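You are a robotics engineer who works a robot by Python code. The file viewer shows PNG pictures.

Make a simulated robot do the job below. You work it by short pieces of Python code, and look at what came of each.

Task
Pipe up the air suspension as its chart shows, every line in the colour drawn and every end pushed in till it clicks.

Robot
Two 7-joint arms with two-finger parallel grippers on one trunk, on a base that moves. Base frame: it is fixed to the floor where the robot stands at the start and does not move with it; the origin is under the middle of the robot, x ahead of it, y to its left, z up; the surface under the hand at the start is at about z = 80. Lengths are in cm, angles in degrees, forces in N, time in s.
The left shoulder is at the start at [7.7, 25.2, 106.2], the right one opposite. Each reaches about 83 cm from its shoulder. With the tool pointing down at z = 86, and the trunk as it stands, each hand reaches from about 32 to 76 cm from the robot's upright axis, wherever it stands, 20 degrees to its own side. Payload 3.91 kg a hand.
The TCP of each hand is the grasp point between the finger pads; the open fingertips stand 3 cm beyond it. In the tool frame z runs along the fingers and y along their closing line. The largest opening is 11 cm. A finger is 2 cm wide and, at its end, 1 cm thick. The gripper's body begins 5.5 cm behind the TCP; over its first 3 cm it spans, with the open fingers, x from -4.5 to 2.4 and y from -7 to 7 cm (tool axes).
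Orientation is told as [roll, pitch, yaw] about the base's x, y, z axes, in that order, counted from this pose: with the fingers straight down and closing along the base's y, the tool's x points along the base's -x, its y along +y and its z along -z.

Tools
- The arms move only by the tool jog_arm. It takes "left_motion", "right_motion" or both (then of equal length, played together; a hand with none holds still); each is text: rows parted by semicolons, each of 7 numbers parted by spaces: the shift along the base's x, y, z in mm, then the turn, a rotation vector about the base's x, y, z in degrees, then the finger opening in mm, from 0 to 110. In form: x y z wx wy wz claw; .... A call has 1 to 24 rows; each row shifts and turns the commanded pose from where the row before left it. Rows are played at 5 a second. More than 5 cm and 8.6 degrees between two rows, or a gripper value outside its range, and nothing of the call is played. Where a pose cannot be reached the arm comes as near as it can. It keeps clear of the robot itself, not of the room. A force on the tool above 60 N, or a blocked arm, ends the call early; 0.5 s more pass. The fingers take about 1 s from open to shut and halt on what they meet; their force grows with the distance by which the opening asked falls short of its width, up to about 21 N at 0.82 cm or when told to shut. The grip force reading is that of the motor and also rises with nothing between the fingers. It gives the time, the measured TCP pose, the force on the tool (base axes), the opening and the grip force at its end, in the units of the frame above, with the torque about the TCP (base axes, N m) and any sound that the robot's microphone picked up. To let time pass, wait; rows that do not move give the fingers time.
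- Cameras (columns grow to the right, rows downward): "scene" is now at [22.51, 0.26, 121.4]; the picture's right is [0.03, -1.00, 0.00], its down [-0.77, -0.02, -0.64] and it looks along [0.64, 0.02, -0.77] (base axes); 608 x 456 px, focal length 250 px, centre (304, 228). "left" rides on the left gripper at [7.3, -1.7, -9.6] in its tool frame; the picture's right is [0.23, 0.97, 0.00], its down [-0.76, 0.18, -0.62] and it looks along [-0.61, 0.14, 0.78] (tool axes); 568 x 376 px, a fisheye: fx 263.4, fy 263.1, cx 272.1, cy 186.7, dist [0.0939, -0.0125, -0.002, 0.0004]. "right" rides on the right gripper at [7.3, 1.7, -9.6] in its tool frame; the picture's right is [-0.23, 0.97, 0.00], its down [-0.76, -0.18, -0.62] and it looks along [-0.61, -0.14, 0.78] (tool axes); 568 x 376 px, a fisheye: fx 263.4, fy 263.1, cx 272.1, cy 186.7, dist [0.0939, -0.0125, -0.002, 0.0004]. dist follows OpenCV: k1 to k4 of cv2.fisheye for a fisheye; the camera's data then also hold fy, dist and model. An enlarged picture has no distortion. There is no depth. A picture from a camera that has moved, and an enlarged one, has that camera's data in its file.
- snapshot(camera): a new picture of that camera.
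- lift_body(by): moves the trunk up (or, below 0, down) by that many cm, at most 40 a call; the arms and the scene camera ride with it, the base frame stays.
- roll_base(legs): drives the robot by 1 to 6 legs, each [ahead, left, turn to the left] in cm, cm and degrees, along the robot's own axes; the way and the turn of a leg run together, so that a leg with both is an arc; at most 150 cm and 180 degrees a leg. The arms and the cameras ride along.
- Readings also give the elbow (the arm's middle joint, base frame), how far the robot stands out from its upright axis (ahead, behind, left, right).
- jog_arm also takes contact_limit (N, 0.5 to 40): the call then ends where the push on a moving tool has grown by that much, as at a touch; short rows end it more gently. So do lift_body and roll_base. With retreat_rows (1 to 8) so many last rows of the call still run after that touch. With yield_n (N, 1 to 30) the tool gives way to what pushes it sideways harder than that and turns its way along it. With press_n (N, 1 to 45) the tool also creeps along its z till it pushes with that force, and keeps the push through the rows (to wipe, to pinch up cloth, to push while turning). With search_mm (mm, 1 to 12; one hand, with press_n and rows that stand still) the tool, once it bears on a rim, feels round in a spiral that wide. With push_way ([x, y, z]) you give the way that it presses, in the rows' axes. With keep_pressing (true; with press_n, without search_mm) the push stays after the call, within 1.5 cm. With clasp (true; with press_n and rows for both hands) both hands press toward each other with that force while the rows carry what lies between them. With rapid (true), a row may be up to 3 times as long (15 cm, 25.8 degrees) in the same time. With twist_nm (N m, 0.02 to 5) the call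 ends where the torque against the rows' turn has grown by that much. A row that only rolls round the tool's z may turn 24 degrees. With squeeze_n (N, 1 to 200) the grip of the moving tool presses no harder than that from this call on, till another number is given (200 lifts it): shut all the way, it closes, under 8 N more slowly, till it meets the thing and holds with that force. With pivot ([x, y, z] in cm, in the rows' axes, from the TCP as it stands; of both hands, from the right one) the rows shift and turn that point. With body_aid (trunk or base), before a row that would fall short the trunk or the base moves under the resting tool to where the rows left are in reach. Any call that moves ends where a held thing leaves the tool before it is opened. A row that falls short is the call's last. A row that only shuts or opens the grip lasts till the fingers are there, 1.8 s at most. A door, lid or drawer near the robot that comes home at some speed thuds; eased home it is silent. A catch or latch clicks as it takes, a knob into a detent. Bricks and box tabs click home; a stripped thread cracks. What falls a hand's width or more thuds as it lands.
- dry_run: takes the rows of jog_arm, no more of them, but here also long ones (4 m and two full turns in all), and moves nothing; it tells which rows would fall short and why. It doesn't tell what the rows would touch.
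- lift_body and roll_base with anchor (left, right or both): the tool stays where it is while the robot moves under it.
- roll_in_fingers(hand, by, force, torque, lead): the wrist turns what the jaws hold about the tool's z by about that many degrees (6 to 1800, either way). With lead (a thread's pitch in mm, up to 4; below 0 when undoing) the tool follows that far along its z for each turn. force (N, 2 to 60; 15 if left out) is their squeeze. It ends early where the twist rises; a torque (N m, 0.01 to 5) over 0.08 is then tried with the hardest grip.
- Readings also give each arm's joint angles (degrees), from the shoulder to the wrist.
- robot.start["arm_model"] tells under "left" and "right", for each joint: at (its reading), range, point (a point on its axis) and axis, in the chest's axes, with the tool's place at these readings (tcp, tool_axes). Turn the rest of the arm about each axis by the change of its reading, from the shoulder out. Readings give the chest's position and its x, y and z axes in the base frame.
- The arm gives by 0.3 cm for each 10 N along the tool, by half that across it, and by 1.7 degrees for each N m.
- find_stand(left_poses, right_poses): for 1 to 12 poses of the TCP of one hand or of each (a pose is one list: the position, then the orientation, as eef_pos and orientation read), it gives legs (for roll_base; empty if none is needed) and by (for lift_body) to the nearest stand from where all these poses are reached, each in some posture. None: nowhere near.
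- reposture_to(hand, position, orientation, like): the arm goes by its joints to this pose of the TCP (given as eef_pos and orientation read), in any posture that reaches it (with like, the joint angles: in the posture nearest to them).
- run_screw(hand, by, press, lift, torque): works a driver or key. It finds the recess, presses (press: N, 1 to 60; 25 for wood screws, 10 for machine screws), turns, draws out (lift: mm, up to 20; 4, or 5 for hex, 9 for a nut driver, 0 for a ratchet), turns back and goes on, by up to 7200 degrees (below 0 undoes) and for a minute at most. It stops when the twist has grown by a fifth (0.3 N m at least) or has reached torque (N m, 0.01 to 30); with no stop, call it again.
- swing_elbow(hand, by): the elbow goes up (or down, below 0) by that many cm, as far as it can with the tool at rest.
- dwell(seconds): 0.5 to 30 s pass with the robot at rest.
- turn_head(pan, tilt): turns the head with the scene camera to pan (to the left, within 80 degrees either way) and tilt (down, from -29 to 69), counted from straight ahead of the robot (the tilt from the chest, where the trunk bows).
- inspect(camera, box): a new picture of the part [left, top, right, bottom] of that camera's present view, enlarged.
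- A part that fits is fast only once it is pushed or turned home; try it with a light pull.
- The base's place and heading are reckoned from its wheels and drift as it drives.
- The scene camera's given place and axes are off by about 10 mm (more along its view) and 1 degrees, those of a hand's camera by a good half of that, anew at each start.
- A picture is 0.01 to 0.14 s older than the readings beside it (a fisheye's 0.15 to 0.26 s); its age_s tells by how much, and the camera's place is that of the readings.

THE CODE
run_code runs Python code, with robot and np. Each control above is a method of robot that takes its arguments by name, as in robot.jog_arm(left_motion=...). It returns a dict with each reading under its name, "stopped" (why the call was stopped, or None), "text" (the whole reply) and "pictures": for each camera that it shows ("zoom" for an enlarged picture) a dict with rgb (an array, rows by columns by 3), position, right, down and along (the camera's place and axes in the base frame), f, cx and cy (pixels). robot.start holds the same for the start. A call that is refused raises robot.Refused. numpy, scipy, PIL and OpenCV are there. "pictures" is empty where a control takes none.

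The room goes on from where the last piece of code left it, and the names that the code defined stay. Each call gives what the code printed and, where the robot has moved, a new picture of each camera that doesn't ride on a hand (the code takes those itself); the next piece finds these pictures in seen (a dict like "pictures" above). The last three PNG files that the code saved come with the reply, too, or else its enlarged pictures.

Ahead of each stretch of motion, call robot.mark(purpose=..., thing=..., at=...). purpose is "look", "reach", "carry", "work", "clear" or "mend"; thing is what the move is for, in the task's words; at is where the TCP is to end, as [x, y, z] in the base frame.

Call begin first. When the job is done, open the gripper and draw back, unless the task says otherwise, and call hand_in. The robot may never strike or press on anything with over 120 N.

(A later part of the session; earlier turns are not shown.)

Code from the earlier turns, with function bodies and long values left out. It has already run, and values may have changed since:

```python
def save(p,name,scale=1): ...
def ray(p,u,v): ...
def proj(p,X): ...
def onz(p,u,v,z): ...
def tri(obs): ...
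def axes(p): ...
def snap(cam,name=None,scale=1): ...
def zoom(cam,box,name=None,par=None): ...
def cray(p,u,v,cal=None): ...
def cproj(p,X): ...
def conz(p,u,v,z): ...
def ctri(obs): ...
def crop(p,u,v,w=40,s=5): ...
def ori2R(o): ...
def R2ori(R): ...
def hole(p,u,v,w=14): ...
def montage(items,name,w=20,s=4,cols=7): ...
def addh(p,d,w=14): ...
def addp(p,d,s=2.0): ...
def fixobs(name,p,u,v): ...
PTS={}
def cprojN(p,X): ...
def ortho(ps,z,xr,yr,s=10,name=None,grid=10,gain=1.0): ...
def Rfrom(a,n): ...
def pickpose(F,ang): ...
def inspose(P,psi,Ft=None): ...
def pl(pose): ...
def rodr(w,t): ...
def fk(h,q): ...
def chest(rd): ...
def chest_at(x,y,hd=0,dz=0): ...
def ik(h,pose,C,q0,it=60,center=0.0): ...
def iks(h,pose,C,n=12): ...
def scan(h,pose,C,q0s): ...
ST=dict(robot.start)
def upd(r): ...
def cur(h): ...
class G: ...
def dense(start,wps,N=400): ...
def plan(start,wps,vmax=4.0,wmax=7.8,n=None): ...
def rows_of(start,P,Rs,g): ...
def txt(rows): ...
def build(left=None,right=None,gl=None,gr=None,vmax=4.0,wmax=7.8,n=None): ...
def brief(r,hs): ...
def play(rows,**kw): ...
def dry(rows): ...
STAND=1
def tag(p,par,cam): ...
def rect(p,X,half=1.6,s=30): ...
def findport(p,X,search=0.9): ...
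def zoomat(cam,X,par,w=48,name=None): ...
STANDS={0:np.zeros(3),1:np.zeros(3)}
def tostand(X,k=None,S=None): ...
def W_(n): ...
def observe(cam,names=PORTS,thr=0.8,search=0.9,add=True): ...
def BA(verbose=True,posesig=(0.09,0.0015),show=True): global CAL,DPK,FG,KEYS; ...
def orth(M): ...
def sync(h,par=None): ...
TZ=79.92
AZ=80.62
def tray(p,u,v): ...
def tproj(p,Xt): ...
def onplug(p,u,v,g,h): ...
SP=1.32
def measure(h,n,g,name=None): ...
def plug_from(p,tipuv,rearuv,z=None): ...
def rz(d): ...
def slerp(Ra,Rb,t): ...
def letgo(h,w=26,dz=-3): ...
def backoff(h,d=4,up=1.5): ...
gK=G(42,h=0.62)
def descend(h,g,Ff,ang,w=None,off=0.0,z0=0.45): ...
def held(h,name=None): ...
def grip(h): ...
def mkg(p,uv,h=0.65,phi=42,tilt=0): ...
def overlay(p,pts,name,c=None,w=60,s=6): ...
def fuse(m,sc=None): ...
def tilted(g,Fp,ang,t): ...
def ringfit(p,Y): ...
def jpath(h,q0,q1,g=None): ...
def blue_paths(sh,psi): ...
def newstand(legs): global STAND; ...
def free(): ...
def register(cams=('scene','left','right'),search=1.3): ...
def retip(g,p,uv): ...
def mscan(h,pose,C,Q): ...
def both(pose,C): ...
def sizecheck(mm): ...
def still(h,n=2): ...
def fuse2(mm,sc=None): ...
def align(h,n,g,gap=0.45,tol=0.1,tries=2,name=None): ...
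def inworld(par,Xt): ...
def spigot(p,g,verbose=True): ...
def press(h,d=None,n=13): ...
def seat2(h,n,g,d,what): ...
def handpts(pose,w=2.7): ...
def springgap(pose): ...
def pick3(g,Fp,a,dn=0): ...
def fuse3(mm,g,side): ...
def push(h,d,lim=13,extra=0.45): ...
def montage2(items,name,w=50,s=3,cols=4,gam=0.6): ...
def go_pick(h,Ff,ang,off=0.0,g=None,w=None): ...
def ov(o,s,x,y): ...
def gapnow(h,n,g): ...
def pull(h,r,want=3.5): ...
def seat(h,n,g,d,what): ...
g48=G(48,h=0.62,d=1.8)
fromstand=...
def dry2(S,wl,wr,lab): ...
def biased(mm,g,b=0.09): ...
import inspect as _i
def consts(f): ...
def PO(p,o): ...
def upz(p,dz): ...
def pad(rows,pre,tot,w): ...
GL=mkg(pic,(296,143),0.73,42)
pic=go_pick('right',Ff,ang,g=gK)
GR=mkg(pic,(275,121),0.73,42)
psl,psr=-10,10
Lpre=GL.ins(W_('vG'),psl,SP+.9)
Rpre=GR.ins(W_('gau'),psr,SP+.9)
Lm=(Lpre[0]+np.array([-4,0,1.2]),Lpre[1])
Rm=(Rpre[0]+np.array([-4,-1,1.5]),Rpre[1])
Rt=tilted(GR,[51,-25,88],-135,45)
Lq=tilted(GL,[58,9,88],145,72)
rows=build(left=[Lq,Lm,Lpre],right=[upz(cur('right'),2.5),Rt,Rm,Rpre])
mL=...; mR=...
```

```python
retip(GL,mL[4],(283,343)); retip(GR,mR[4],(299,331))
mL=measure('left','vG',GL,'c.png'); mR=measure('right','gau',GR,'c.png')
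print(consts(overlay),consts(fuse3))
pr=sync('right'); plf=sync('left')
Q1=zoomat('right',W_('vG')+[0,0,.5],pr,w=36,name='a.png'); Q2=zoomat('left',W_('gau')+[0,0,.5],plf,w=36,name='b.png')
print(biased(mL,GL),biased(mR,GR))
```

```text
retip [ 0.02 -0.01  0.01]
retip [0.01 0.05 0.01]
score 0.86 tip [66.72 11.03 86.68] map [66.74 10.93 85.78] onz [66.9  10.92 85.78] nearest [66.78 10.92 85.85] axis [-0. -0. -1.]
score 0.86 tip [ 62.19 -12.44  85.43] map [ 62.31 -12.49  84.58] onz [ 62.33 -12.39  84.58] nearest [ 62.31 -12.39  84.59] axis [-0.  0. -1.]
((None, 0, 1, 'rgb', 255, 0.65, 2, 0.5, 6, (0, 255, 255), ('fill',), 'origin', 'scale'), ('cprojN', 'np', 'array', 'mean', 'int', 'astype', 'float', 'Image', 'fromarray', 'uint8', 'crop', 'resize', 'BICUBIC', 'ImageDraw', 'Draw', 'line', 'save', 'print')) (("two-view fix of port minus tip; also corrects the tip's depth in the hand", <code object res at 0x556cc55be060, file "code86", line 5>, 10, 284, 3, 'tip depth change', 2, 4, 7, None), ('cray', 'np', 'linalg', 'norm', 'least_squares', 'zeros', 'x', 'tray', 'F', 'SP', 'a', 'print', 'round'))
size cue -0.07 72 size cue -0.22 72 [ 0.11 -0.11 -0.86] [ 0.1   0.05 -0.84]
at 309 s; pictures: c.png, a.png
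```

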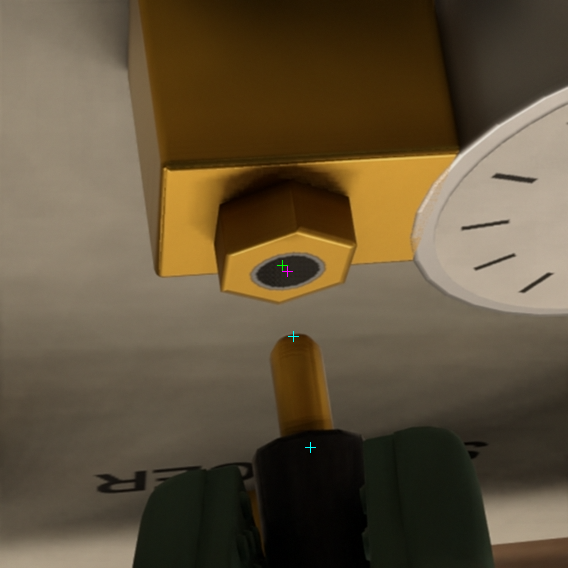

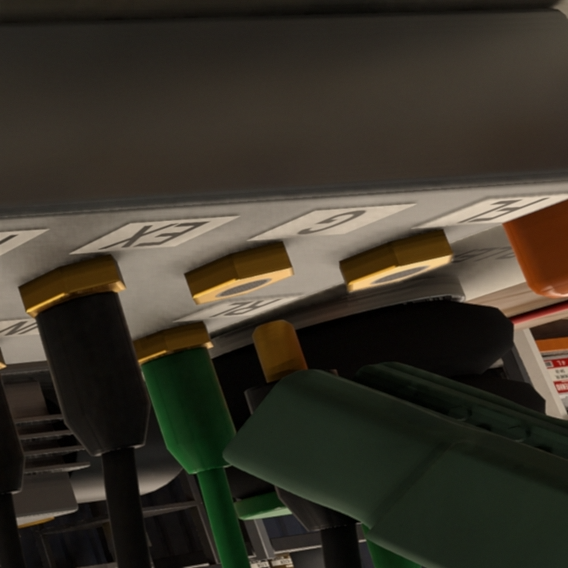

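```python
print(Q2 is None)
dL=fuse3(mL,GL,(Q1,(244,288),(273,323))); print(dL)
Q3=zoomat('scene',W_('gau')+[0,0,.5],snap('scene',None,1) if False else sync('left') and robot.snapshot(camera='scene')['pictures']['scene'] if False else None,w=36,name='b.png') if False else None
ps=snap('scene','c.png',1); Q3=zoomat('scene',W_('gau')+[0,0,.5],ps,w=30,name='b.png')
```

```text
True
tip depth change -0.1
[ 0.18 -0.12 -0.91]
at 309 s; pictures: c.png, b.png
```

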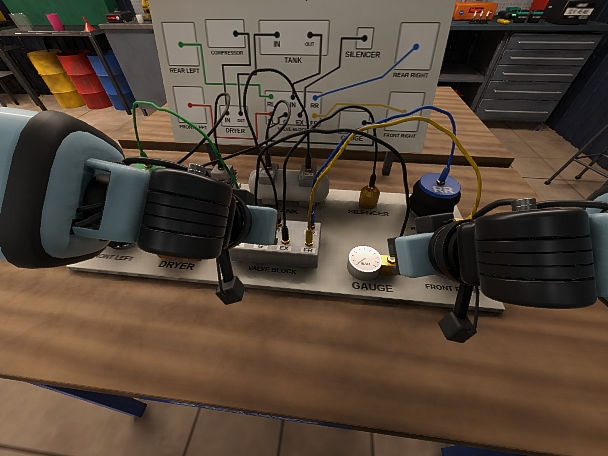

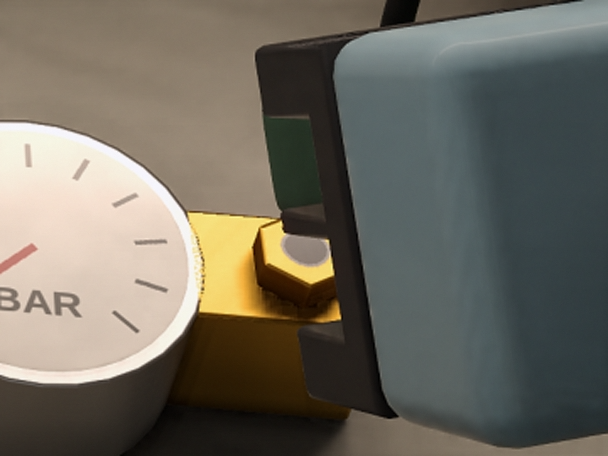

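```python
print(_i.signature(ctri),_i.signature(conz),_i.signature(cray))
for z in (84.0,84.5,85.0,85.5):
    a=[conz(mR[4],uv,z)[:2] for uv in [(514,177),(486,226),(495,261),(536,283)]]
    b=[conz(Q3,uv,z)[:2] for uv in [(126,322),(152,287),(151,242),(126,200),(81,171)]]
    print(z,np.round(a,2).tolist(),np.round(b,2).tolist())
print(conz(Q3,(305,247),84.58),conz(mR[4],(287,271),84.58))
pz=GR.ins(W_('gau'),10,0)
for x in (-1,1):
    print(pz[0]+pz[1]@np.array([x,1.6,3]),pz[0]+pz[1]@np.array([x,-1.6,3]))
```

```text
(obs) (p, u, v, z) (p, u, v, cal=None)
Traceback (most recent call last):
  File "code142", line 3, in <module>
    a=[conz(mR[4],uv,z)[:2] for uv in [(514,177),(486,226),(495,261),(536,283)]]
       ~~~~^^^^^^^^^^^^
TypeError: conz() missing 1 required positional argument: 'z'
at 309 s; pictures: none, as the robot has not moved
```

```python
for z in (84.0,84.5,85.0,85.5):
    a=[conz(mR[4],*uv,z)[:2] for uv in [(514,177),(486,226),(495,261),(536,283)]]
    b=[conz(Q3,*uv,z)[:2] for uv in [(126,322),(152,287),(151,242),(126,200),(81,171)]]
    print(z,np.round(a,2).tolist(),np.round(b,2).tolist())
print(conz(Q3,305,247,84.58),conz(mR[4],287,271,84.58), conz(Q3,202,270,84.58))
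pz=GR.ins(W_('gau'),10,0)
for x in (-1,1):
    print(pz[0]+pz[1]@np.array([x,1.6,3]),pz[0]+pz[1]@np.array([x,-1.6,3]))
```

```text
84.0 [[61.94, -9.73], [62.96, -9.9], [63.87, -9.66], [64.63, -8.99]] [[61.24, -9.22], [61.98, -9.83], [62.97, -10.02], [63.93, -9.77], [64.62, -9.09]]
84.5 [[61.07, -9.96], [62.02, -10.12], [62.88, -9.89], [63.59, -9.27]] [[60.88, -9.05], [61.61, -9.65], [62.59, -9.84], [63.54, -9.6], [64.22, -8.92]]
85.0 [[60.2, -10.19], [61.09, -10.34], [61.89, -10.12], [62.56, -9.54]] [[60.53, -8.88], [61.25, -9.47], [62.21, -9.66], [63.14, -9.42], [63.81, -8.75]]
85.5 [[59.32, -10.42], [60.15, -10.56], [60.9, -10.36], [61.52, -9.82]] [[60.17, -8.71], [60.88, -9.29], [61.83, -9.48], [62.75, -9.24], [63.41, -8.59]]
[ 62.37 -12.48  84.58] [ 62.31 -12.39  84.58] [ 61.9  -10.57  84.58]
[ 62.84 -10.83  86.2 ] [ 63.39 -13.98  86.2 ]
[ 61.38 -11.09  84.86] [ 61.93 -14.24  84.86]
at 309 s; pictures: none, as the robot has not moved
```

```python
r=seat('left','vG',GL,dL,'black line into valve block G')
held('left','a.png')
```

```text
t=311.2 stopped=stopped in row 10 (left hand): the force on the tool changed by as much as was asked; the commanded pose now lies on the row's line, as far along as the tool got
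 left pos [64.85, 11.22, 89.92] ori [-0.2, -43.0, -9.6] F [2.1, 0.4, 1.7] T [0.03, -0.12, -0.01] w 1.18 gf 20.8 q [137.5, 29.2, -110.7, 120.8, 49.5, -69.6, 94.9] el [48.87, 42.42, 113.31]
  >> left joints allow a turn about the tool's z of: [300.0, -160.0] | stopped in row 10 (left hand): the force on the tool changed by as much as was asked; the commanded pose now lies on the row's line, as far along as the tool got
front-port [-0.03 -0.07  1.31]
vG NOT CONFIRMED
at 311 s; pictures: scene, a.png
```

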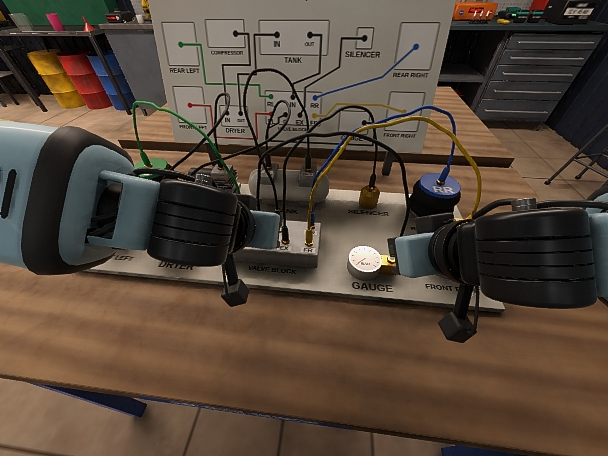

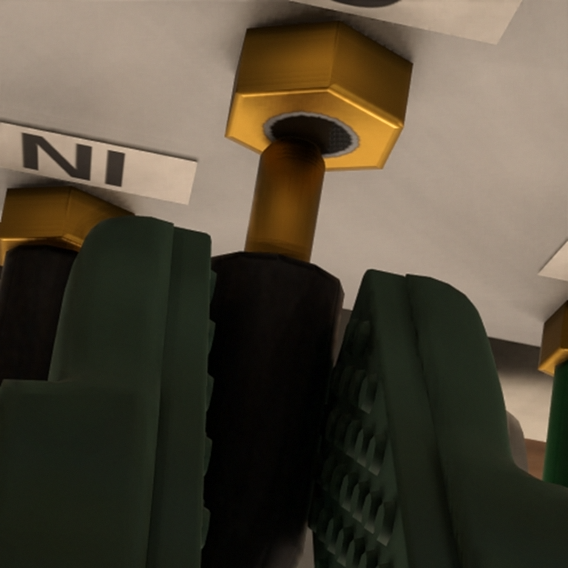

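```python
pr=sync('right'); Q1=zoomat('right',W_('vG')+[0,0,.3],pr,w=24,name='a.png')
mL=measure('left','vG',GL,'b.png')
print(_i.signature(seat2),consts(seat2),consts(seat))
```

```text
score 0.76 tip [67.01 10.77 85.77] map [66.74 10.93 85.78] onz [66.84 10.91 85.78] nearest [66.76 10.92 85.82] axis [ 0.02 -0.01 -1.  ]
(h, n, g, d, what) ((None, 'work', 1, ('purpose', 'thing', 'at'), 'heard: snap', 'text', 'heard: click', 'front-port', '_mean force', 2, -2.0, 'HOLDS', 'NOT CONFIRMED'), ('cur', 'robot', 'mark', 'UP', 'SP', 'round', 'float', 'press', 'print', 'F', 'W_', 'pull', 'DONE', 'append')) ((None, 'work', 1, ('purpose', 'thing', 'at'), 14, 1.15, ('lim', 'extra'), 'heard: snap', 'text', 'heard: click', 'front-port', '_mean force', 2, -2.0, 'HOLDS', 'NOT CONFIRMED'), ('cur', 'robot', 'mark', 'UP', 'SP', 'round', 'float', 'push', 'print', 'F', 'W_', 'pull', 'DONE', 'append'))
at 311 s; pictures: a.png, b.png
```

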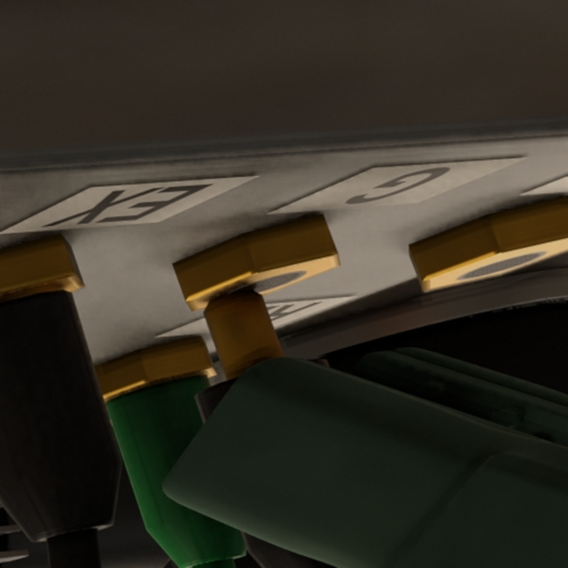

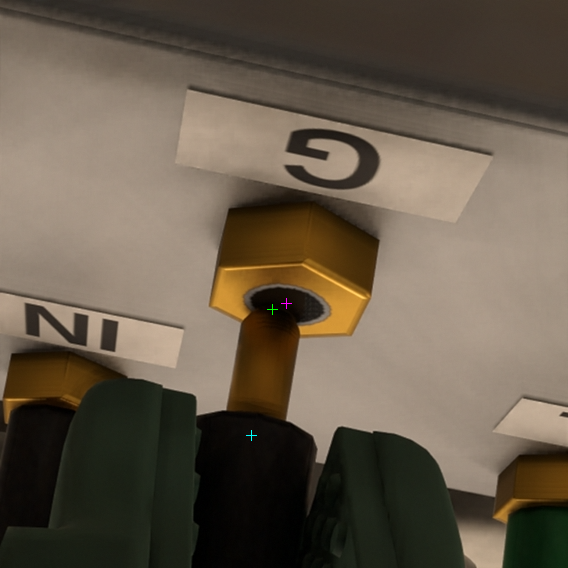

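```python
F0=GL.F.copy()
dL=fuse3(mL,GL,(Q1,(267,285),(233,291))); print(dL, GL.F-F0)
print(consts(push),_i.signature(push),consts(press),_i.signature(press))
import dis; dis.dis(seat)
```

```text
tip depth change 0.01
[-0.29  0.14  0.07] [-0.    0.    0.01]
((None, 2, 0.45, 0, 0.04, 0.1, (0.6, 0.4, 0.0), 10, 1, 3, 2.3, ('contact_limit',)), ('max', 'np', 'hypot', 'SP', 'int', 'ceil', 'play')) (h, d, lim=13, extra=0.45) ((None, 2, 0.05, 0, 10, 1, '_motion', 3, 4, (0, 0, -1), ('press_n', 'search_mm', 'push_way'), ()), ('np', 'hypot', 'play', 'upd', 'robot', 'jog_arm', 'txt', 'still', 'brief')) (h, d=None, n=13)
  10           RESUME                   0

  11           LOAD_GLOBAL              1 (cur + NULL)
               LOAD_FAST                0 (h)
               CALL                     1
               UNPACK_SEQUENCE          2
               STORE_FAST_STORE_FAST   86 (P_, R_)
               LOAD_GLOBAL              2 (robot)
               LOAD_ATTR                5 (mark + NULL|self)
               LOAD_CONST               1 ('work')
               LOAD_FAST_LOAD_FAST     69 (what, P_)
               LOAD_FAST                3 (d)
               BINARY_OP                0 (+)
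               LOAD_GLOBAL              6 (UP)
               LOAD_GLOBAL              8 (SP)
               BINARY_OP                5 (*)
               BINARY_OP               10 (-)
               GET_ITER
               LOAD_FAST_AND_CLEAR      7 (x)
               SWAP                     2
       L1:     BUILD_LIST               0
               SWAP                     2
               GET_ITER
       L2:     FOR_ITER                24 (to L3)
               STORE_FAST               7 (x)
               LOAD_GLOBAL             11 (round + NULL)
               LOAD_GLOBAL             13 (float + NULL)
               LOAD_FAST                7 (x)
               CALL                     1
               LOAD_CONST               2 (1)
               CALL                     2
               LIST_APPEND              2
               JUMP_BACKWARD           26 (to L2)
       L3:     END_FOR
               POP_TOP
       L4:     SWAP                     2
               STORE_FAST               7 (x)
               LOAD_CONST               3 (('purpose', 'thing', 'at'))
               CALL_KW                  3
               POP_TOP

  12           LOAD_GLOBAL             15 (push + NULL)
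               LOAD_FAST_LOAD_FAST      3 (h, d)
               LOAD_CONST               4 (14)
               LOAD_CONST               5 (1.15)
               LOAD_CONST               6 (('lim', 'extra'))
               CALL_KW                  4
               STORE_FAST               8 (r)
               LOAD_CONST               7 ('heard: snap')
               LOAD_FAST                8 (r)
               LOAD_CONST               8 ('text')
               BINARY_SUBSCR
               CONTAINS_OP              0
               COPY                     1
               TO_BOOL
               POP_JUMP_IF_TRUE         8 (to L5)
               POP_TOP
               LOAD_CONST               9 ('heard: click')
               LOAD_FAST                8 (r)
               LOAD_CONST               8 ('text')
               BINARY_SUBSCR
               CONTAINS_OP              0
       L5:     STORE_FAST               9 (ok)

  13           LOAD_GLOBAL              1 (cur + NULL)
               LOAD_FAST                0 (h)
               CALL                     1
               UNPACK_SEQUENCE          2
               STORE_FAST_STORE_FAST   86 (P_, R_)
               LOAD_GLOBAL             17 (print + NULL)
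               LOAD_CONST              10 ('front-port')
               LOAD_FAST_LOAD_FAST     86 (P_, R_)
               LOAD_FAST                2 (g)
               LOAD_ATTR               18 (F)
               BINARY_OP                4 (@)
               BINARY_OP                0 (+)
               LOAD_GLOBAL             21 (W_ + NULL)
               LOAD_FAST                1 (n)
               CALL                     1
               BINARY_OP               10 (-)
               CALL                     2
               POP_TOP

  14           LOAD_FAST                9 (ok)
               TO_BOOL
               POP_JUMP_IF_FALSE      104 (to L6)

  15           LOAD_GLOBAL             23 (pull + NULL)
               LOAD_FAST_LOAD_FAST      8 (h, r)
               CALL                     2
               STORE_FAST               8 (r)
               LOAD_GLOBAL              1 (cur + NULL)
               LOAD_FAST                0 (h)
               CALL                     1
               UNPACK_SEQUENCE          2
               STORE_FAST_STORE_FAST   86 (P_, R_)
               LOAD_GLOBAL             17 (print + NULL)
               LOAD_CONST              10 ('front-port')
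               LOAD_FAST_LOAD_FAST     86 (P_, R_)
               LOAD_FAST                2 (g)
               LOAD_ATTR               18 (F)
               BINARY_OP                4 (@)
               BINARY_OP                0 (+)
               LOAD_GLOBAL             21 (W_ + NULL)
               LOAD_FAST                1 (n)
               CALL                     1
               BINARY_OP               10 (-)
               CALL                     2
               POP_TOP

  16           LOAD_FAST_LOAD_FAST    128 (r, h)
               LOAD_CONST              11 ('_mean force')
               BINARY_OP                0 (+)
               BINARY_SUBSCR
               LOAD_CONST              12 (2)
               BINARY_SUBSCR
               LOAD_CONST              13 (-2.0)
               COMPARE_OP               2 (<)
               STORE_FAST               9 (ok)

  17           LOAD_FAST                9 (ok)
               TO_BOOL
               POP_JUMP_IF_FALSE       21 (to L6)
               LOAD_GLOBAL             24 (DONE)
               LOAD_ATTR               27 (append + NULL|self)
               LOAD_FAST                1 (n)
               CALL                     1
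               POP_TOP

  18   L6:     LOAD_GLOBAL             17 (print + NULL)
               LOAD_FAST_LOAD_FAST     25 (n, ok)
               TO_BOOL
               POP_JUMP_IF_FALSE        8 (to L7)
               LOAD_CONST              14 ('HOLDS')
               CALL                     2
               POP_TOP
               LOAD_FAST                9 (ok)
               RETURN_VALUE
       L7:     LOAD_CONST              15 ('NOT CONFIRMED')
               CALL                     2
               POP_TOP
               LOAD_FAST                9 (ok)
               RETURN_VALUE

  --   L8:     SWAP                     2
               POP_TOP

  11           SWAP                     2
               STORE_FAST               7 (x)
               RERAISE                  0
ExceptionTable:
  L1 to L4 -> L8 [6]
at 311 s; pictures: none, as the robot has not moved
```

```python
P_,R_=cur('left')
robot.mark(purpose='mend',thing='black line into valve block G',at=[round(float(v),1) for v in P_+[-0.22,0.14,0.4]])
play({'left':[[0,0,3,0,0,0,0],[-2.2,1.4,1,0,0,0,0],[0]*7,[0]*7]})
pr=sync('right'); Q1=zoomat('right',W_('vG')+[0,0,.3],pr,w=24,name='a.png')
mL=measure('left','vG',GL,'b.png')
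```

```text
t=312.2 stopped=None
 left pos [64.56, 11.42, 90.3] ori [0.1, -42.0, -9.8] F [0.9, 1.3, 0.7] T [0.01, -0.03, 0.03] w 1.18 gf 20.7 q [138.1, 29.6, -110.3, 121.4, 51.2, -70.0, 94.2] el [48.78, 42.84, 113.29]
  >> left_mean force: [0.03, 0.22, 0.2] | right_mean force: [-0.1, -0.06, -0.21] | left joints allow a turn about the tool's z of: [290.0, -160.0]
score 0.78 tip [66.55 11.03 86.22] map [66.74 10.93 85.78] onz [67.12 10.89 85.78] nearest [66.82 10.9  85.94] axis [ 0.  0. -1.]
at 312 s; pictures: scene, a.png, b.png
```

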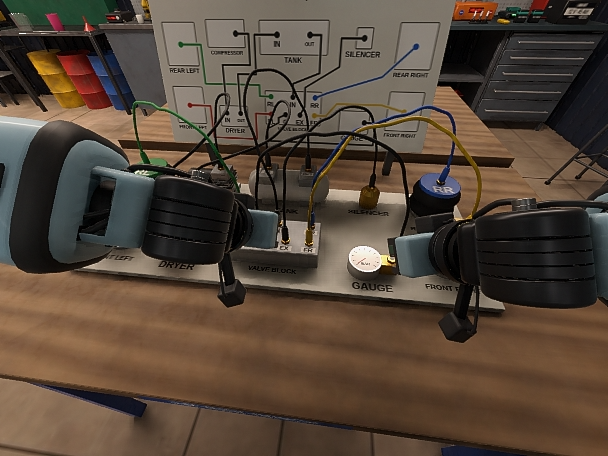

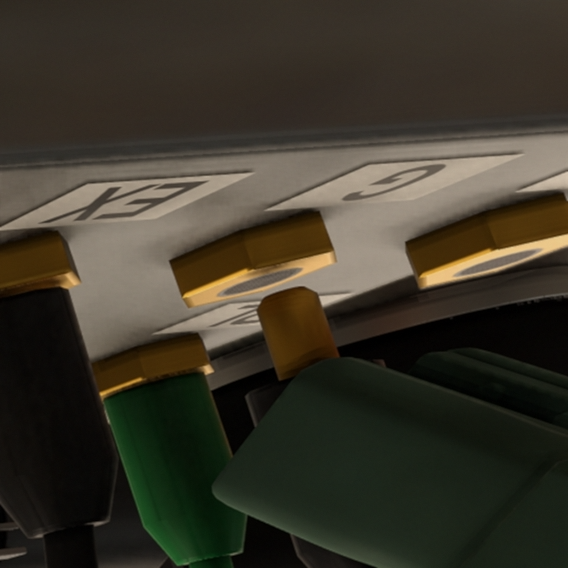

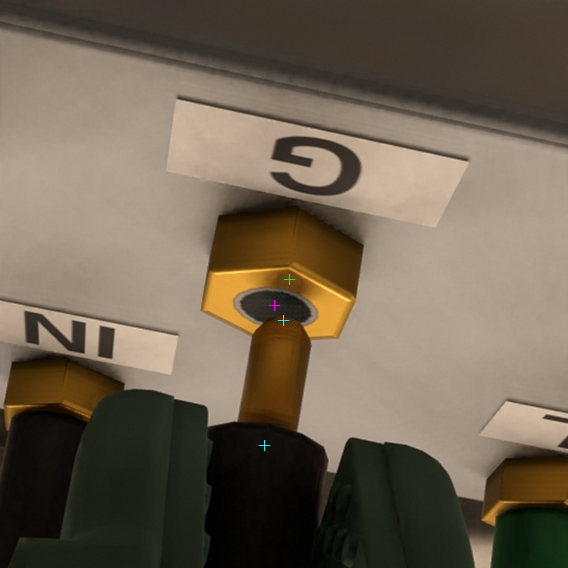

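```python
F0=GL.F.copy()
dL=fuse3(mL,GL,(Q1,(262,282),(287,291))); print(dL, GL.F-F0)
```

```text
tip depth change 0.07
[ 0.16 -0.12 -0.23] [-0.02  0.01  0.06]
at 312 s; pictures: none, as the robot has not moved
```

```python
r=seat('left','vG',GL,np.array([0.13,-0.11,-0.25]),'black line into valve block G')
held('left','a.png')
```

```text
t=315.9 stopped=stopped in row 16 (left hand): the force on the tool changed by as much as was asked; the commanded pose now lies on the row's line, as far along as the tool got
 left pos [64.69, 11.26, 88.67] ori [0.1, -42.9, -9.8] F [-0.5, 0.6, 1.9] T [-0.03, -0.13, 0.0] w 1.18 gf 21.1 q [135.3, 29.3, -110.8, 121.1, 47.2, -70.3, 95.6] el [49.08, 42.88, 111.94]
  >> left joints allow a turn about the tool's z of: [300.0, -160.0] | heard: snap | stopped in row 16 (left hand): the force on the tool changed by as much as was asked; the commanded pose now lies on the row's line, as far along as the tool got
front-port [-0.11 -0.02  0.02]
t=316.5 stopped=None
 left pos [64.78, 11.28, 88.81] ori [-0.2, -41.8, -9.7] F [0.0, -0.3, -4.7] T [0.03, 0.01, 0.01] w 1.18 gf 20.5 q [135.5, 29.3, -110.4, 120.6, 49.0, -69.9, 94.5] el [49.12, 42.78, 111.89]
  >> left_mean force: [0.52, 0.0, -2.53] | right_mean force: [0.0, 0.44, -0.08] | left joints allow a turn about the tool's z of: [300.0, -160.0]
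front-port [-0.08 -0.    0.13]
vG HOLDS
at 317 s; pictures: scene, a.png
```

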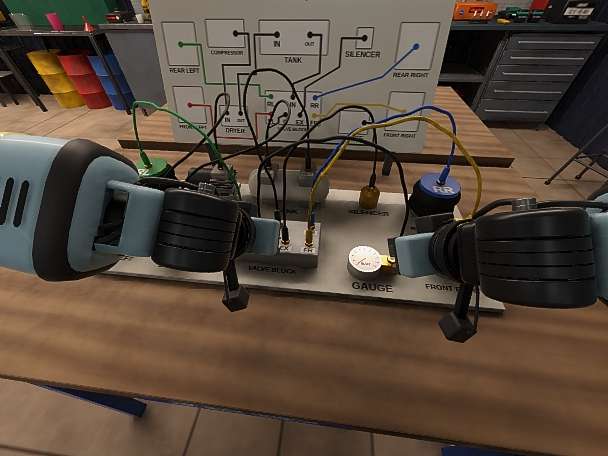

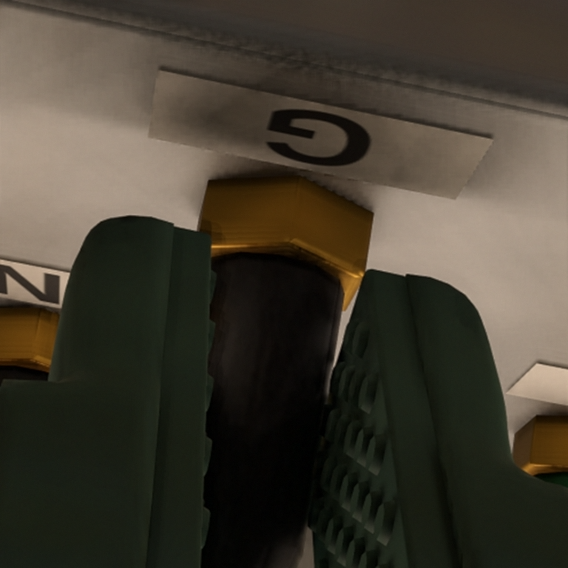

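```python
mR=measure('right','gau',GR,'b.png'); dR=biased(mR,GR); print(dR)
pr=sync('right'); zoomat('right',W_('vG')+[0,-2,1],pr,w=36,name='a.png')
```

```text
score 0.86 tip [ 62.14 -12.45  85.47] map [ 62.31 -12.49  84.58] onz [ 62.33 -12.38  84.58] nearest [ 62.31 -12.38  84.59] axis [-0.  0. -1.]
size cue -0.21 72 [ 0.15  0.07 -0.87]
at 317 s; pictures: b.png, a.png
```

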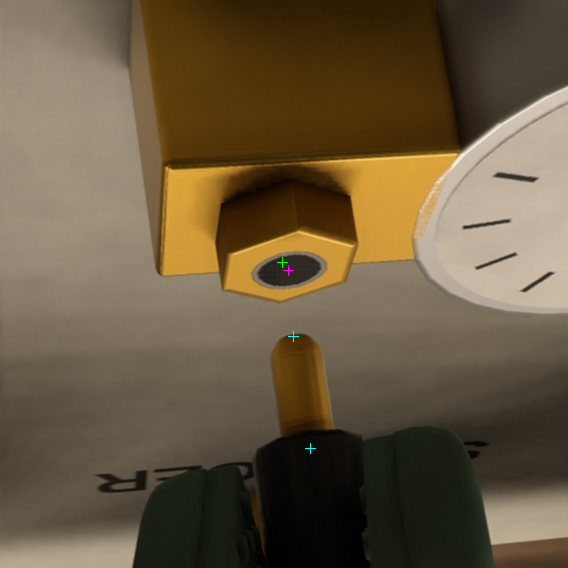

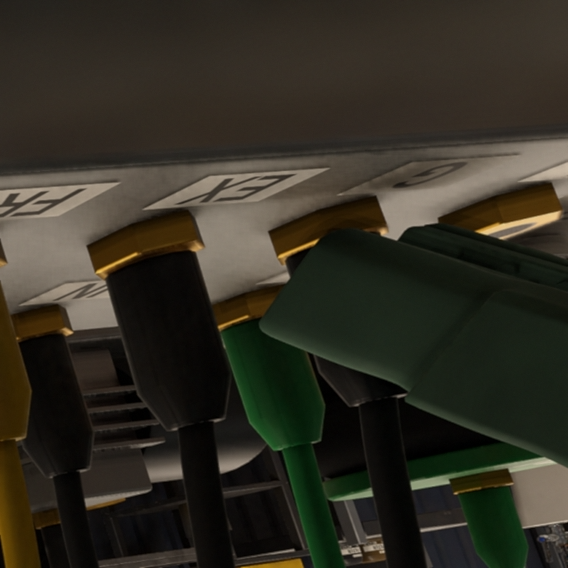

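```python
r=seat('right','gau',GR,np.array([0.12,0.06,-0.87]),'black line into gauge')
held('right','a.png')
```

```text
t=320.1 stopped=stopped in row 15 (right hand): the force on the tool changed by as much as was asked; the commanded pose now lies on the row's line, as far along as the tool got
 right pos [60.39, -12.85, 87.68] ori [0.1, -42.5, 10.0] F [-0.8, -0.6, 0.5] T [0.0, -0.04, -0.02] w 1.14 gf 21.2 q [128.5, 49.3, -106.3, 134.9, 41.4, -71.7, 86.5] el [42.19, -44.73, 108.19]
  >> right joints allow a turn about the tool's z of: [180.0, -290.0] | heard: snap | stopped in row 15 (right hand): the force on the tool changed by as much as was asked; the commanded pose now lies on the row's line, as far along as the tool got
front-port [-0.07  0.04 -0.02]
t=320.7 stopped=None
 right pos [60.43, -12.87, 87.71] ori [0.4, -41.8, 9.8] F [1.0, 2.0, -5.6] T [0.08, 0.04, 0.04] w 1.15 gf 20.9 q [128.7, 49.5, -106.1, 134.6, 42.6, -71.2, 85.8] el [42.12, -45.01, 108.31]
  >> left_mean force: [-1.1, -0.38, -1.21] | right_mean force: [0.83, 2.24, -4.3] | right joints allow a turn about the tool's z of: [180.0, -290.0]
front-port [-0.07  0.03 -0.01]
gau HOLDS
at 321 s; pictures: scene, a.png
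```

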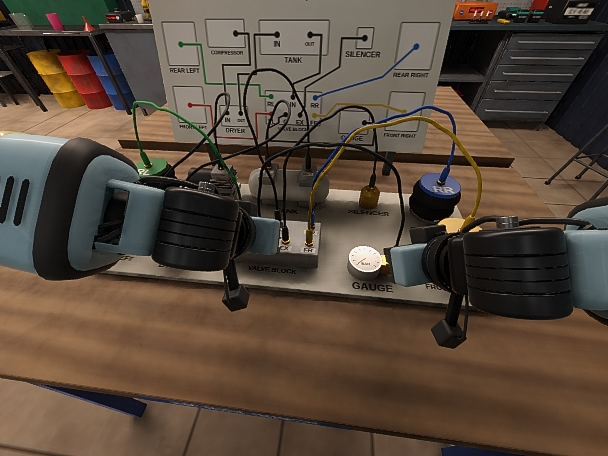

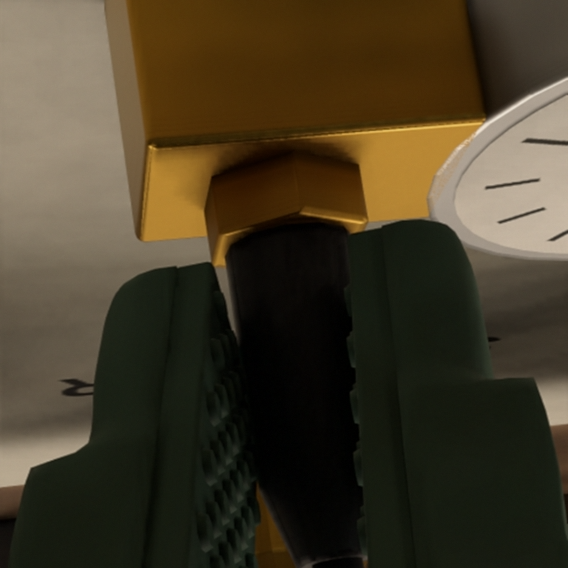

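```python
import dis
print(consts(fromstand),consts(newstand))
print([ (k,ST[k]) for k in ST if 'base' in k or 'chest' in k])
Fn=np.array([54.7,67.8,AZ]); Fa=np.array([106.5,61.6,AZ])
ps=snap('scene','c.png',1)
for n in ('sFL','vFL','dIN','dOUT','sRL'): print(n,W_(n))
print(pl(fromstand(PO([55,60,90],[0,0,0]),(20,60,-10))))
dis.dis(dry2)
```

```text
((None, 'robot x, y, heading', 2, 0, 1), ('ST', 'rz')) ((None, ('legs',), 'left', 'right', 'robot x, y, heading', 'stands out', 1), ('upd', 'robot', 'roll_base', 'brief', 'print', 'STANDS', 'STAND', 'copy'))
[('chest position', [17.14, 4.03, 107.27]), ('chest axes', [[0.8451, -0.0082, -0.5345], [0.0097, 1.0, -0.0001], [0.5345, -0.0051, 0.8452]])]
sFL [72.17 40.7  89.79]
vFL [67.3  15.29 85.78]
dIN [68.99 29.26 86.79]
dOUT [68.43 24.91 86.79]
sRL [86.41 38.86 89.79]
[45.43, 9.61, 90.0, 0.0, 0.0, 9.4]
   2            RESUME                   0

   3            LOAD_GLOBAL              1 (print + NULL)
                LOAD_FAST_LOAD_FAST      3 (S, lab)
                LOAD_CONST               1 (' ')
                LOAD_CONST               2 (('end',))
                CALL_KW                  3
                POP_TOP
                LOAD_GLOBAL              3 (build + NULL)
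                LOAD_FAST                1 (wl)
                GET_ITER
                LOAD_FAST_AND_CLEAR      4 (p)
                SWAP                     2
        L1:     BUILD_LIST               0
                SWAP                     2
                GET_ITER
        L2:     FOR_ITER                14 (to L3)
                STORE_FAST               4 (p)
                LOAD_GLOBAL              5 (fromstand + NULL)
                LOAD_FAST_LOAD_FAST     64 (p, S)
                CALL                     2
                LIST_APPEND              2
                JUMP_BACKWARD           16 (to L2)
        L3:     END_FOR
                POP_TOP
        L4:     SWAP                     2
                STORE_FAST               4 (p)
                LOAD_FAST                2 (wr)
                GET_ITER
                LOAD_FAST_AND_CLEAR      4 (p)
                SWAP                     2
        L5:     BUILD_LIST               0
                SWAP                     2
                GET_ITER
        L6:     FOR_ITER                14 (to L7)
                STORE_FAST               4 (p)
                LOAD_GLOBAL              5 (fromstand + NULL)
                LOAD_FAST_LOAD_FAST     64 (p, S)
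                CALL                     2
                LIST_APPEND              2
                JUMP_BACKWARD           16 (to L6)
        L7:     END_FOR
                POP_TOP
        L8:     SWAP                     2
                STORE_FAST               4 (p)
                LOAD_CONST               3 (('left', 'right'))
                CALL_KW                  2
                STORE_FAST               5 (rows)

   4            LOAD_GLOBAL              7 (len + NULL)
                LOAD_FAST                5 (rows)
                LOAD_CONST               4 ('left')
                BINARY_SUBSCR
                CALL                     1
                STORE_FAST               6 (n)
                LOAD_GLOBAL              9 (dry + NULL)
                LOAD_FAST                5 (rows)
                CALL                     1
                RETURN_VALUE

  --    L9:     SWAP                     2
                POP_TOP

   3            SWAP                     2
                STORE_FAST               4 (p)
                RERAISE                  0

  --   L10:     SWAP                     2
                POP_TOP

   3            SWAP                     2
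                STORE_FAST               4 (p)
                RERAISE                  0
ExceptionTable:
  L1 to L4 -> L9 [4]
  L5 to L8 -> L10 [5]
at 321 s; pictures: c.png
```

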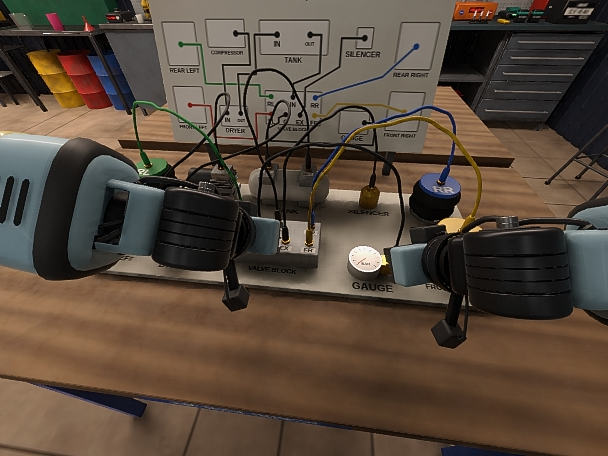

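```python
print(conz(ps,5,376,TZ),conz(ps,600,454,TZ), ST.get('robot x, y, heading'),[ (k,ST[k]) for k in ST if 'stand' in k])
def tostand(rel,o,S):
    a=np.radians(S[2]); c,s=np.cos(a),np.sin(a)
    return PO([S[0]+c*rel[0]-s*rel[1],S[1]+s*rel[0]+c*rel[1],rel[2]],[o[0],o[1],o[2]+S[2]])
Fa2=Fa+np.array([-7,0,0])
for S in [(20,60,-10),(20,62,-15),(20,56,-15)]:
    Lc=tostand([36,30,97],[0,0,40],S); Rc=tostand([35,-8,96],[0,0,0],S)
    Rh=g48.pick(Fn,174,5); Rp=g48.pick(Fn,174); Rt=tilted(g48,[49,50,86],188,48)
    Lw=PO([72,84,97],[0,10,110]); Lh=gK.pick(Fa2,-6,5); Lp=gK.pick(Fa2,-6)
    dry2(S,[Lc,Lw],[Rc,Rh,Rp],'pickR')
    dry2(S,[Lc,Lw,Lh,Lp],[Rc,Rt],'pickL')
```

```text
[45.76 46.74 79.92] [ 36.52 -31.67  79.92] [10.9, 3.89, -0.6] [('stands out', [56.6, 31.1, 46.1, 55.7])]
(20, 60, -10) pickR dry 21 rows: every row is in reach
(20, 60, -10) pickL dry 33 rows: left hand would fall short: row 12, 13, 14, 15, 16, 17 (row 12: joint 1, 7 at its end (1 is at the shoulder); short by 6.3 cm and 12.0 degrees; another posture of the arm reaches the last pose; with body_aid the robot looks for a place from which the rows are in reach)
(20, 62, -15) pickR dry 22 rows: right hand would fall short: row 20 (row 20: the arm would meet the robot's body; short by 1.2 cm and 1.0 degrees; no clear posture reaches the last pose from here; it does with the base 7.1 cm ahead and 7.1 to the left and the trunk moved by -15.0; with body_aid the robot looks for a place from which the rows are in reach)
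(20, 62, -15) pickL dry 33 rows: left hand would fall short: row 11, 12, 13, 14, 15, 16, 17 (row 11: joint 1, 7 at its end (1 is at the shoulder); short by 1.0 cm and 4.0 degrees; another posture of the arm reaches the last pose; with body_aid the robot looks for a place from which the rows are in reach)
(20, 56, -15) pickR dry 21 rows: right hand would fall short: row 16, 17, 18 (row 16: the arm would meet the robot's body; short by 0.5 cm and 1.0 degrees; no clear posture reaches the last pose from here; it does with the base 7.1 cm ahead and 7.1 to the left and the trunk moved by 15.0; with body_aid the robot looks for a place from which the rows are in reach)
(20, 56, -15) pickL dry 33 rows: left hand would fall short: row 12, 13, 14, 15, 16, 17 (row 12: joint 7 at its end (1 is at the shoulder); short by 5.9 cm and 11.0 degrees; another posture of the arm reaches the last pose; with body_aid the robot looks for a place from which the rows are in reach)
at 321 s; pictures: scene
```

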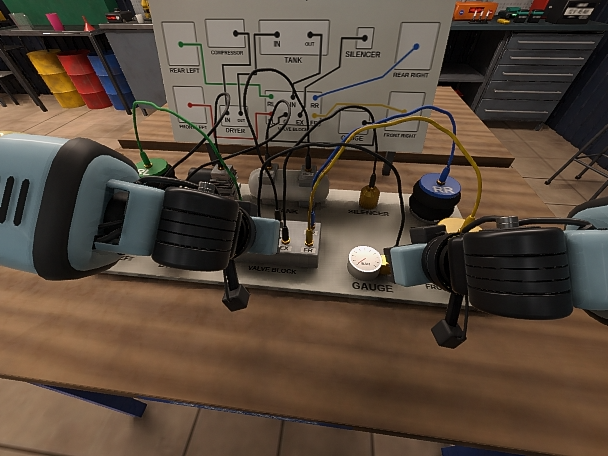

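```python
for S in [(20,60,-10),(19,58,-8)]:
    Lc=tostand([36,30,97],[0,-5,-70],S); Rc=tostand([35,-8,96],[0,0,0],S)
    Rh=g48.pick(Fn,174,5); Rp=g48.pick(Fn,174); Rt=tilted(g48,[49,50,86],188,48)
    Lw=PO([72,84,97],[0,15,-125]); Lh=gK.pick(Fa2,-6,5); Lp=gK.pick(Fa2,-6)
    dry2(S,[Lc,Lw],[Rc,Rh,Rp],'pickR')
    dry2(S,[Lc,Lw,Lh,Lp],[Rc,Rt],'pickL')
    for psl in (-40,-60,-80):
        Lpre=gK.ins(W_('sFL'),psl,SP+.9)
        dry2(S,[Lc,PO([70,62,99],[0,0,-100]),Lpre,gK.ins(W_('sFL'),psl,0)],[Rc,Rt],'sFL %d'%psl)
    for psr in (0,-20,-40):
        Rpre=g48.ins(W_('vFL'),psr,SP+.9)
        dry2(S,[Lc,PO([70,62,99],[0,0,-100]),gK.ins(W_('sFL'),-60,SP+.9)],[Rc,Rt,PO([55,22,93],[0,-48,psr]),Rpre,g48.ins(W_('vFL'),psr,0)],'vFL %d'%psr)
```

```text
(20, 60, -10) pickR dry 18 rows: every row is in reach
(20, 60, -10) pickL dry 29 rows: every row is in reach
Traceback (most recent call last):
  File "code154", line 8, in <module>
    Lpre=gK.ins(W_('sFL'),psl,SP+.9)
                ~~^^^^^^^
  File "code15", line 39, in W_
    def W_(n): return tostand(PTS[n])
                      ~~~~~~~^^^^^^^^
TypeError: tostand() missing 2 required positional arguments: 'o' and 'S'
at 321 s; pictures: scene
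```

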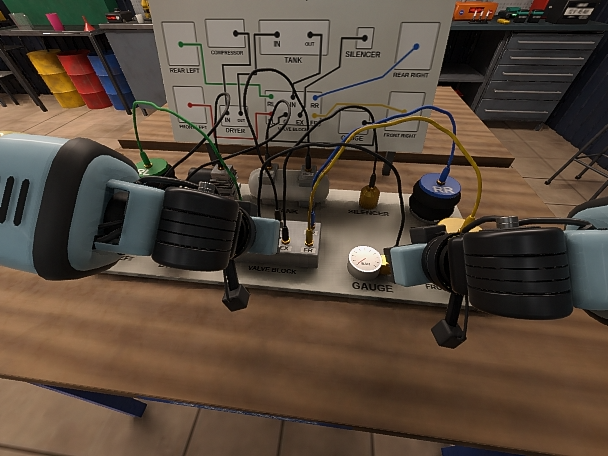

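```python
relpose=tostand
import types
print(STAND,STANDS)
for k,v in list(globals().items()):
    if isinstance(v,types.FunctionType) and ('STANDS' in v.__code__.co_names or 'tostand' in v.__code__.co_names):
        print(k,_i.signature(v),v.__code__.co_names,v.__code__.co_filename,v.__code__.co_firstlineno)
print({n:PTS[n] for n in ('sFL','vFL','gau','sRL')})
dis.dis(rz)
```

```text
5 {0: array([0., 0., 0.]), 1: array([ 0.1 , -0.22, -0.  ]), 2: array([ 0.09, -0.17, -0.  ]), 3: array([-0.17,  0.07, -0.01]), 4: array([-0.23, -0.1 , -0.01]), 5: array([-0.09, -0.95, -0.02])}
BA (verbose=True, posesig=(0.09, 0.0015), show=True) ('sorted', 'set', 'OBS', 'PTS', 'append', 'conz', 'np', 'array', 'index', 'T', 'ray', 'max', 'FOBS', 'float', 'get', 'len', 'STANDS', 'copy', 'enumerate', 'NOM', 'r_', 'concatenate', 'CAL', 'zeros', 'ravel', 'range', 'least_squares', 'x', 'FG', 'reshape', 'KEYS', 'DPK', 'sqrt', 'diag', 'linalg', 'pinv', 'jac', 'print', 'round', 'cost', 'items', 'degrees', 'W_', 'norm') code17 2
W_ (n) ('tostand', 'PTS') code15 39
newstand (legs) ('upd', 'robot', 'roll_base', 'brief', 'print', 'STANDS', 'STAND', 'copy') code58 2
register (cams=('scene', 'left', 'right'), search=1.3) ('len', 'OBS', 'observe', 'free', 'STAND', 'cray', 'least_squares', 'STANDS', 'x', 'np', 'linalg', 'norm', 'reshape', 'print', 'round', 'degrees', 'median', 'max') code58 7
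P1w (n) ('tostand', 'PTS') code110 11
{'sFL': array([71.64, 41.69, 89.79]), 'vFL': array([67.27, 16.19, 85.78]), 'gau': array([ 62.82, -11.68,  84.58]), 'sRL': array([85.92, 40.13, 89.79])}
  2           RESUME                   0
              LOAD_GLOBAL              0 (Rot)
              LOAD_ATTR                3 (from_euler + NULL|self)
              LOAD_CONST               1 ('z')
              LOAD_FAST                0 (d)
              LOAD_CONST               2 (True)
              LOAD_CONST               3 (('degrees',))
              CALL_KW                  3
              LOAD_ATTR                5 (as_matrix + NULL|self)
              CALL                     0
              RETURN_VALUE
at 321 s; pictures: none, as the robot has not moved
```

```python
def tostand(X,st=None):
    t=STANDS[STAND if st is None else st]; c=np.array([70.,10.,0.])
    return c+rz(np.degrees(t[2]))@(np.asarray(X,float)-c)+np.array([t[0],t[1],0.])
for n,v in {'sFL':[72.17,40.7],'vFL':[67.3,15.29],'dIN':[68.99,29.26],'sRL':[86.41,38.86],'gau':[62.31,-12.49],'sFR':[63.89,-23.69]}.items(): print(n,W_(n)[:2]-v)
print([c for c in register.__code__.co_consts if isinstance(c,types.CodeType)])
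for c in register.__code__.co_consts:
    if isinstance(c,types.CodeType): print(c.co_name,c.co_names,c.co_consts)
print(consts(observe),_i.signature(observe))
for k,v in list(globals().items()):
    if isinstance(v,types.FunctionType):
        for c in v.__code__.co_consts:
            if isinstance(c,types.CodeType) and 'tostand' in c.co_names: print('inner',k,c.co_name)
```

```text
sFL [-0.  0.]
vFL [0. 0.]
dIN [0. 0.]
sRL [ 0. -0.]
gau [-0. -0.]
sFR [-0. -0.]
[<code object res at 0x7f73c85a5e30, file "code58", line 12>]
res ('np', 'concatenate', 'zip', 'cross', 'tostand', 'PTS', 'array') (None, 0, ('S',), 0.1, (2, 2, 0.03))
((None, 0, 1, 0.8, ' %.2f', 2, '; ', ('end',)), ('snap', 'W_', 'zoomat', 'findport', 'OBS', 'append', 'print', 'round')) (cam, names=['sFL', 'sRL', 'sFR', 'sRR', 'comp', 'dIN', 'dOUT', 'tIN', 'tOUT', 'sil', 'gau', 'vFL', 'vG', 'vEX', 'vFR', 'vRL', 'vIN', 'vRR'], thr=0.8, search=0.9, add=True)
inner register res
at 321 s; pictures: none, as the robot has not moved
```

```python
def tostand(X,st=None,S=None):
    t=S if S is not None else STANDS[STAND if st is None else st]; c=np.array([70.,10.,0.])
    return c+rz(np.degrees(t[2]))@(np.asarray(X,float)-c)+np.array([t[0],t[1],0.])
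for S in [(20,60,-10)]:
    Lc=relpose([36,30,97],[0,-5,-70],S); Rc=relpose([35,-8,96],[0,0,0],S)
    Rt=tilted(g48,[49,50,86],188,48)
    for psl in (-40,-60,-80):
        Lpre=gK.ins(W_('sFL'),psl,SP+.9)
        dry2(S,[Lc,PO([70,62,99],[0,0,-100]),Lpre,gK.ins(W_('sFL'),psl,0)],[Rc,Rt],'sFL %d'%psl)
    for psr in (0,-20,-40):
        Rpre=g48.ins(W_('vFL'),psr,SP+.9)
        dry2(S,[Lc,PO([70,62,99],[0,0,-100]),gK.ins(W_('sFL'),-60,SP+.9)],[Rc,Rt,PO([55,22,93],[0,-48,psr]),Rpre,g48.ins(W_('vFL'),psr,0)],'vFL %d'%psr)
```

```text
(20, 60, -10) sFL -40 dry 28 rows: every row is in reach
(20, 60, -10) sFL -60 dry 26 rows: every row is in reach
(20, 60, -10) sFL -80 dry 25 rows: every row is in reach
(20, 60, -10) vFL 0 dry 26 rows: right hand would fall short: row 7, 8, 9, 10, 11, 12, 13 (row 7: joint 4 at its end (1 is at the shoulder); short by 5.6 cm and 9.0 degrees; another posture of the arm reaches the last pose; with body_aid the robot looks for a place from which the rows are in reach)
(20, 60, -10) vFL -20 dry 26 rows: right hand would fall short: row 7, 8, 9, 10, 11, 12, 13 (row 7: joint 4 at its end (1 is at the shoulder); short by 4.8 cm and 9.0 degrees; another posture of the arm reaches the last pose; with body_aid the robot looks for a place from which the rows are in reach)
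(20, 60, -10) vFL -40 dry 26 rows: right hand would fall short: row 7, 8, 9, 10, 11, 12, 13 (row 7: joint 4 at its end (1 is at the shoulder); short by 3.8 cm and 8.0 degrees; another posture of the arm reaches the last pose; with body_aid the robot looks for a place from which the rows are in reach)
at 321 s; pictures: scene
```

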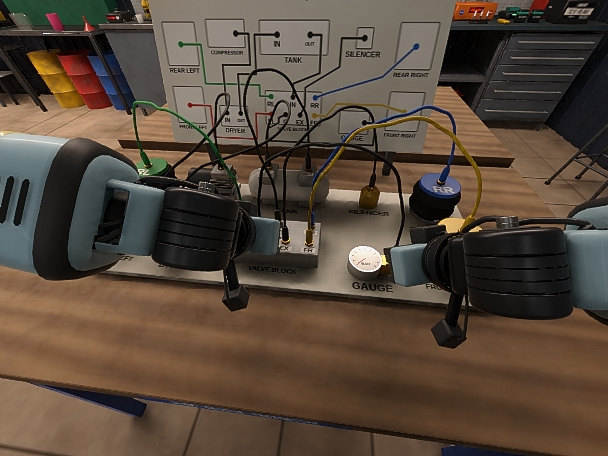

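```python
for S in [(20,60,-10),(19,60,-8)]:
    Lc=relpose([36,30,97],[0,-5,-70],S); Rc=relpose([35,-8,96],[0,0,0],S)
    for gg in (g48,gK):
      for psr in (0,-20,-35):
        Rpre=gg.ins(W_('vFL'),psr,SP+.9)
        dry2(S,[Lc,PO([70,62,99],[0,0,-100]),gK.ins(W_('sFL'),-60,SP+.9)],[Rc,Rt,PO([58,24,93],[0,-20,psr]),Rpre,gg.ins(W_('vFL'),psr,0)],'phi %d vFL %d'%(gg.phi,psr))
    dry2(S,[Lc,Lw],[Rc,gK.pick(Fn,174,5),gK.pick(Fn,174)],'pickR gK')
```

```text
(20, 60, -10) phi 48 vFL 0 dry 26 rows: every row is in reach
(20, 60, -10) phi 48 vFL -20 dry 26 rows: every row is in reach
(20, 60, -10) phi 48 vFL -35 dry 26 rows: every row is in reach
(20, 60, -10) phi 42 vFL 0 dry 26 rows: every row is in reach
(20, 60, -10) phi 42 vFL -20 dry 26 rows: every row is in reach
(20, 60, -10) phi 42 vFL -35 dry 26 rows: every row is in reach
(20, 60, -10) pickR gK dry 18 rows: every row is in reach
(19, 60, -8) phi 48 vFL 0 dry 26 rows: every row is in reach
(19, 60, -8) phi 48 vFL -20 dry 26 rows: every row is in reach
(19, 60, -8) phi 48 vFL -35 dry 26 rows: every row is in reach
(19, 60, -8) phi 42 vFL 0 dry 26 rows: every row is in reach
(19, 60, -8) phi 42 vFL -20 dry 26 rows: every row is in reach
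(19, 60, -8) phi 42 vFL -35 dry 26 rows: every row is in reach
(19, 60, -8) pickR gK dry 18 rows: every row is in reach
at 321 s; pictures: scene
```

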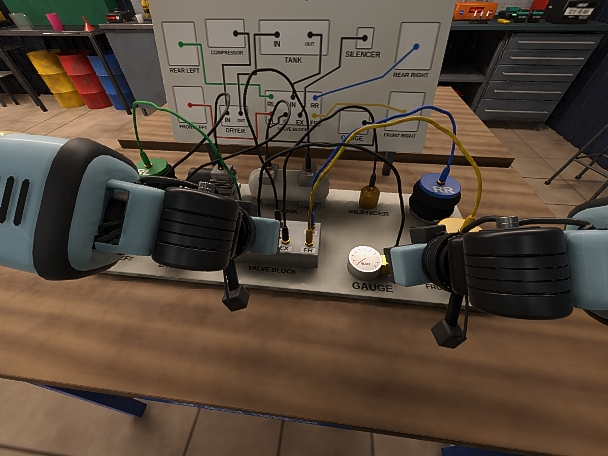

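```python
S0=ST['robot x, y, heading']
Lc0=relpose([36,30,97],[0,-5,-70],S0); Rc0=relpose([35,-8,96],[0,0,0],S0)
robot.mark(purpose='clear',thing='black line at valve block G and gauge',at=[round(float(v),1) for v in Lc0[0]])
play({'left':[[0,0,-1,0,0,0,26]],'right':[[0,0,-1,0,0,0,26]]})
rows=build(left=[backoff('left',5,0.5),Lc0],right=[backoff('right',5,0.5),Rc0],gl=26,gr=26)
if dry(rows): play(rows)
ps=snap('scene','c.png',1)
```

```text
t=321.4 stopped=None
 left pos [64.75, 11.41, 88.64] ori [-0.2, -41.7, -9.6] F [0.8, -0.1, 1.4] T [-0.03, -0.02, 0.05] w 2.6 gf 0.1 q [135.4, 29.5, -110.4, 120.5, 49.0, -69.8, 94.3] el [48.97, 43.03, 112.02]
 right pos [60.47, -12.98, 87.83] ori [0.3, -42.3, 9.8] F [0.1, 0.4, 0.2] T [0.02, 0.01, -0.03] w 2.54 gf 0.0 q [128.7, 49.5, -106.0, 134.8, 42.0, -71.4, 86.0] el [42.12, -45.01, 108.31]
  >> left joints allow a turn about the tool's z of: [300.0, -160.0] | right joints allow a turn about the tool's z of: [180.0, -290.0]
dry 12 rows: every row is in reach
t=324.4 stopped=None
 left pos [47.31, 33.54, 97.27] ori [0.0, -4.9, -70.6] F [0.3, -0.5, -0.2] T [0.03, 0.02, 0.02] w 2.6 gf 0.0 q [150.5, 74.8, -98.9, 135.1, 108.9, -92.8, -8.9] el [29.96, 60.49, 111.11]
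 right pos [45.58, -4.09, 95.92] ori [0.2, 0.2, -0.8] F [0.6, 0.1, 0.3] T [0.0, 0.02, 0.01] w 2.54 gf 0.1 q [141.6, 28.9, -90.7, 128.4, 108.7, -86.3, 99.0] el [47.4, -34.78, 115.97]
  >> left joints allow a turn about the tool's z of: [160.0, -180.0] | right joints allow a turn about the tool's z of: [80.0, -270.0]
at 324 s; pictures: scene, c.png
```

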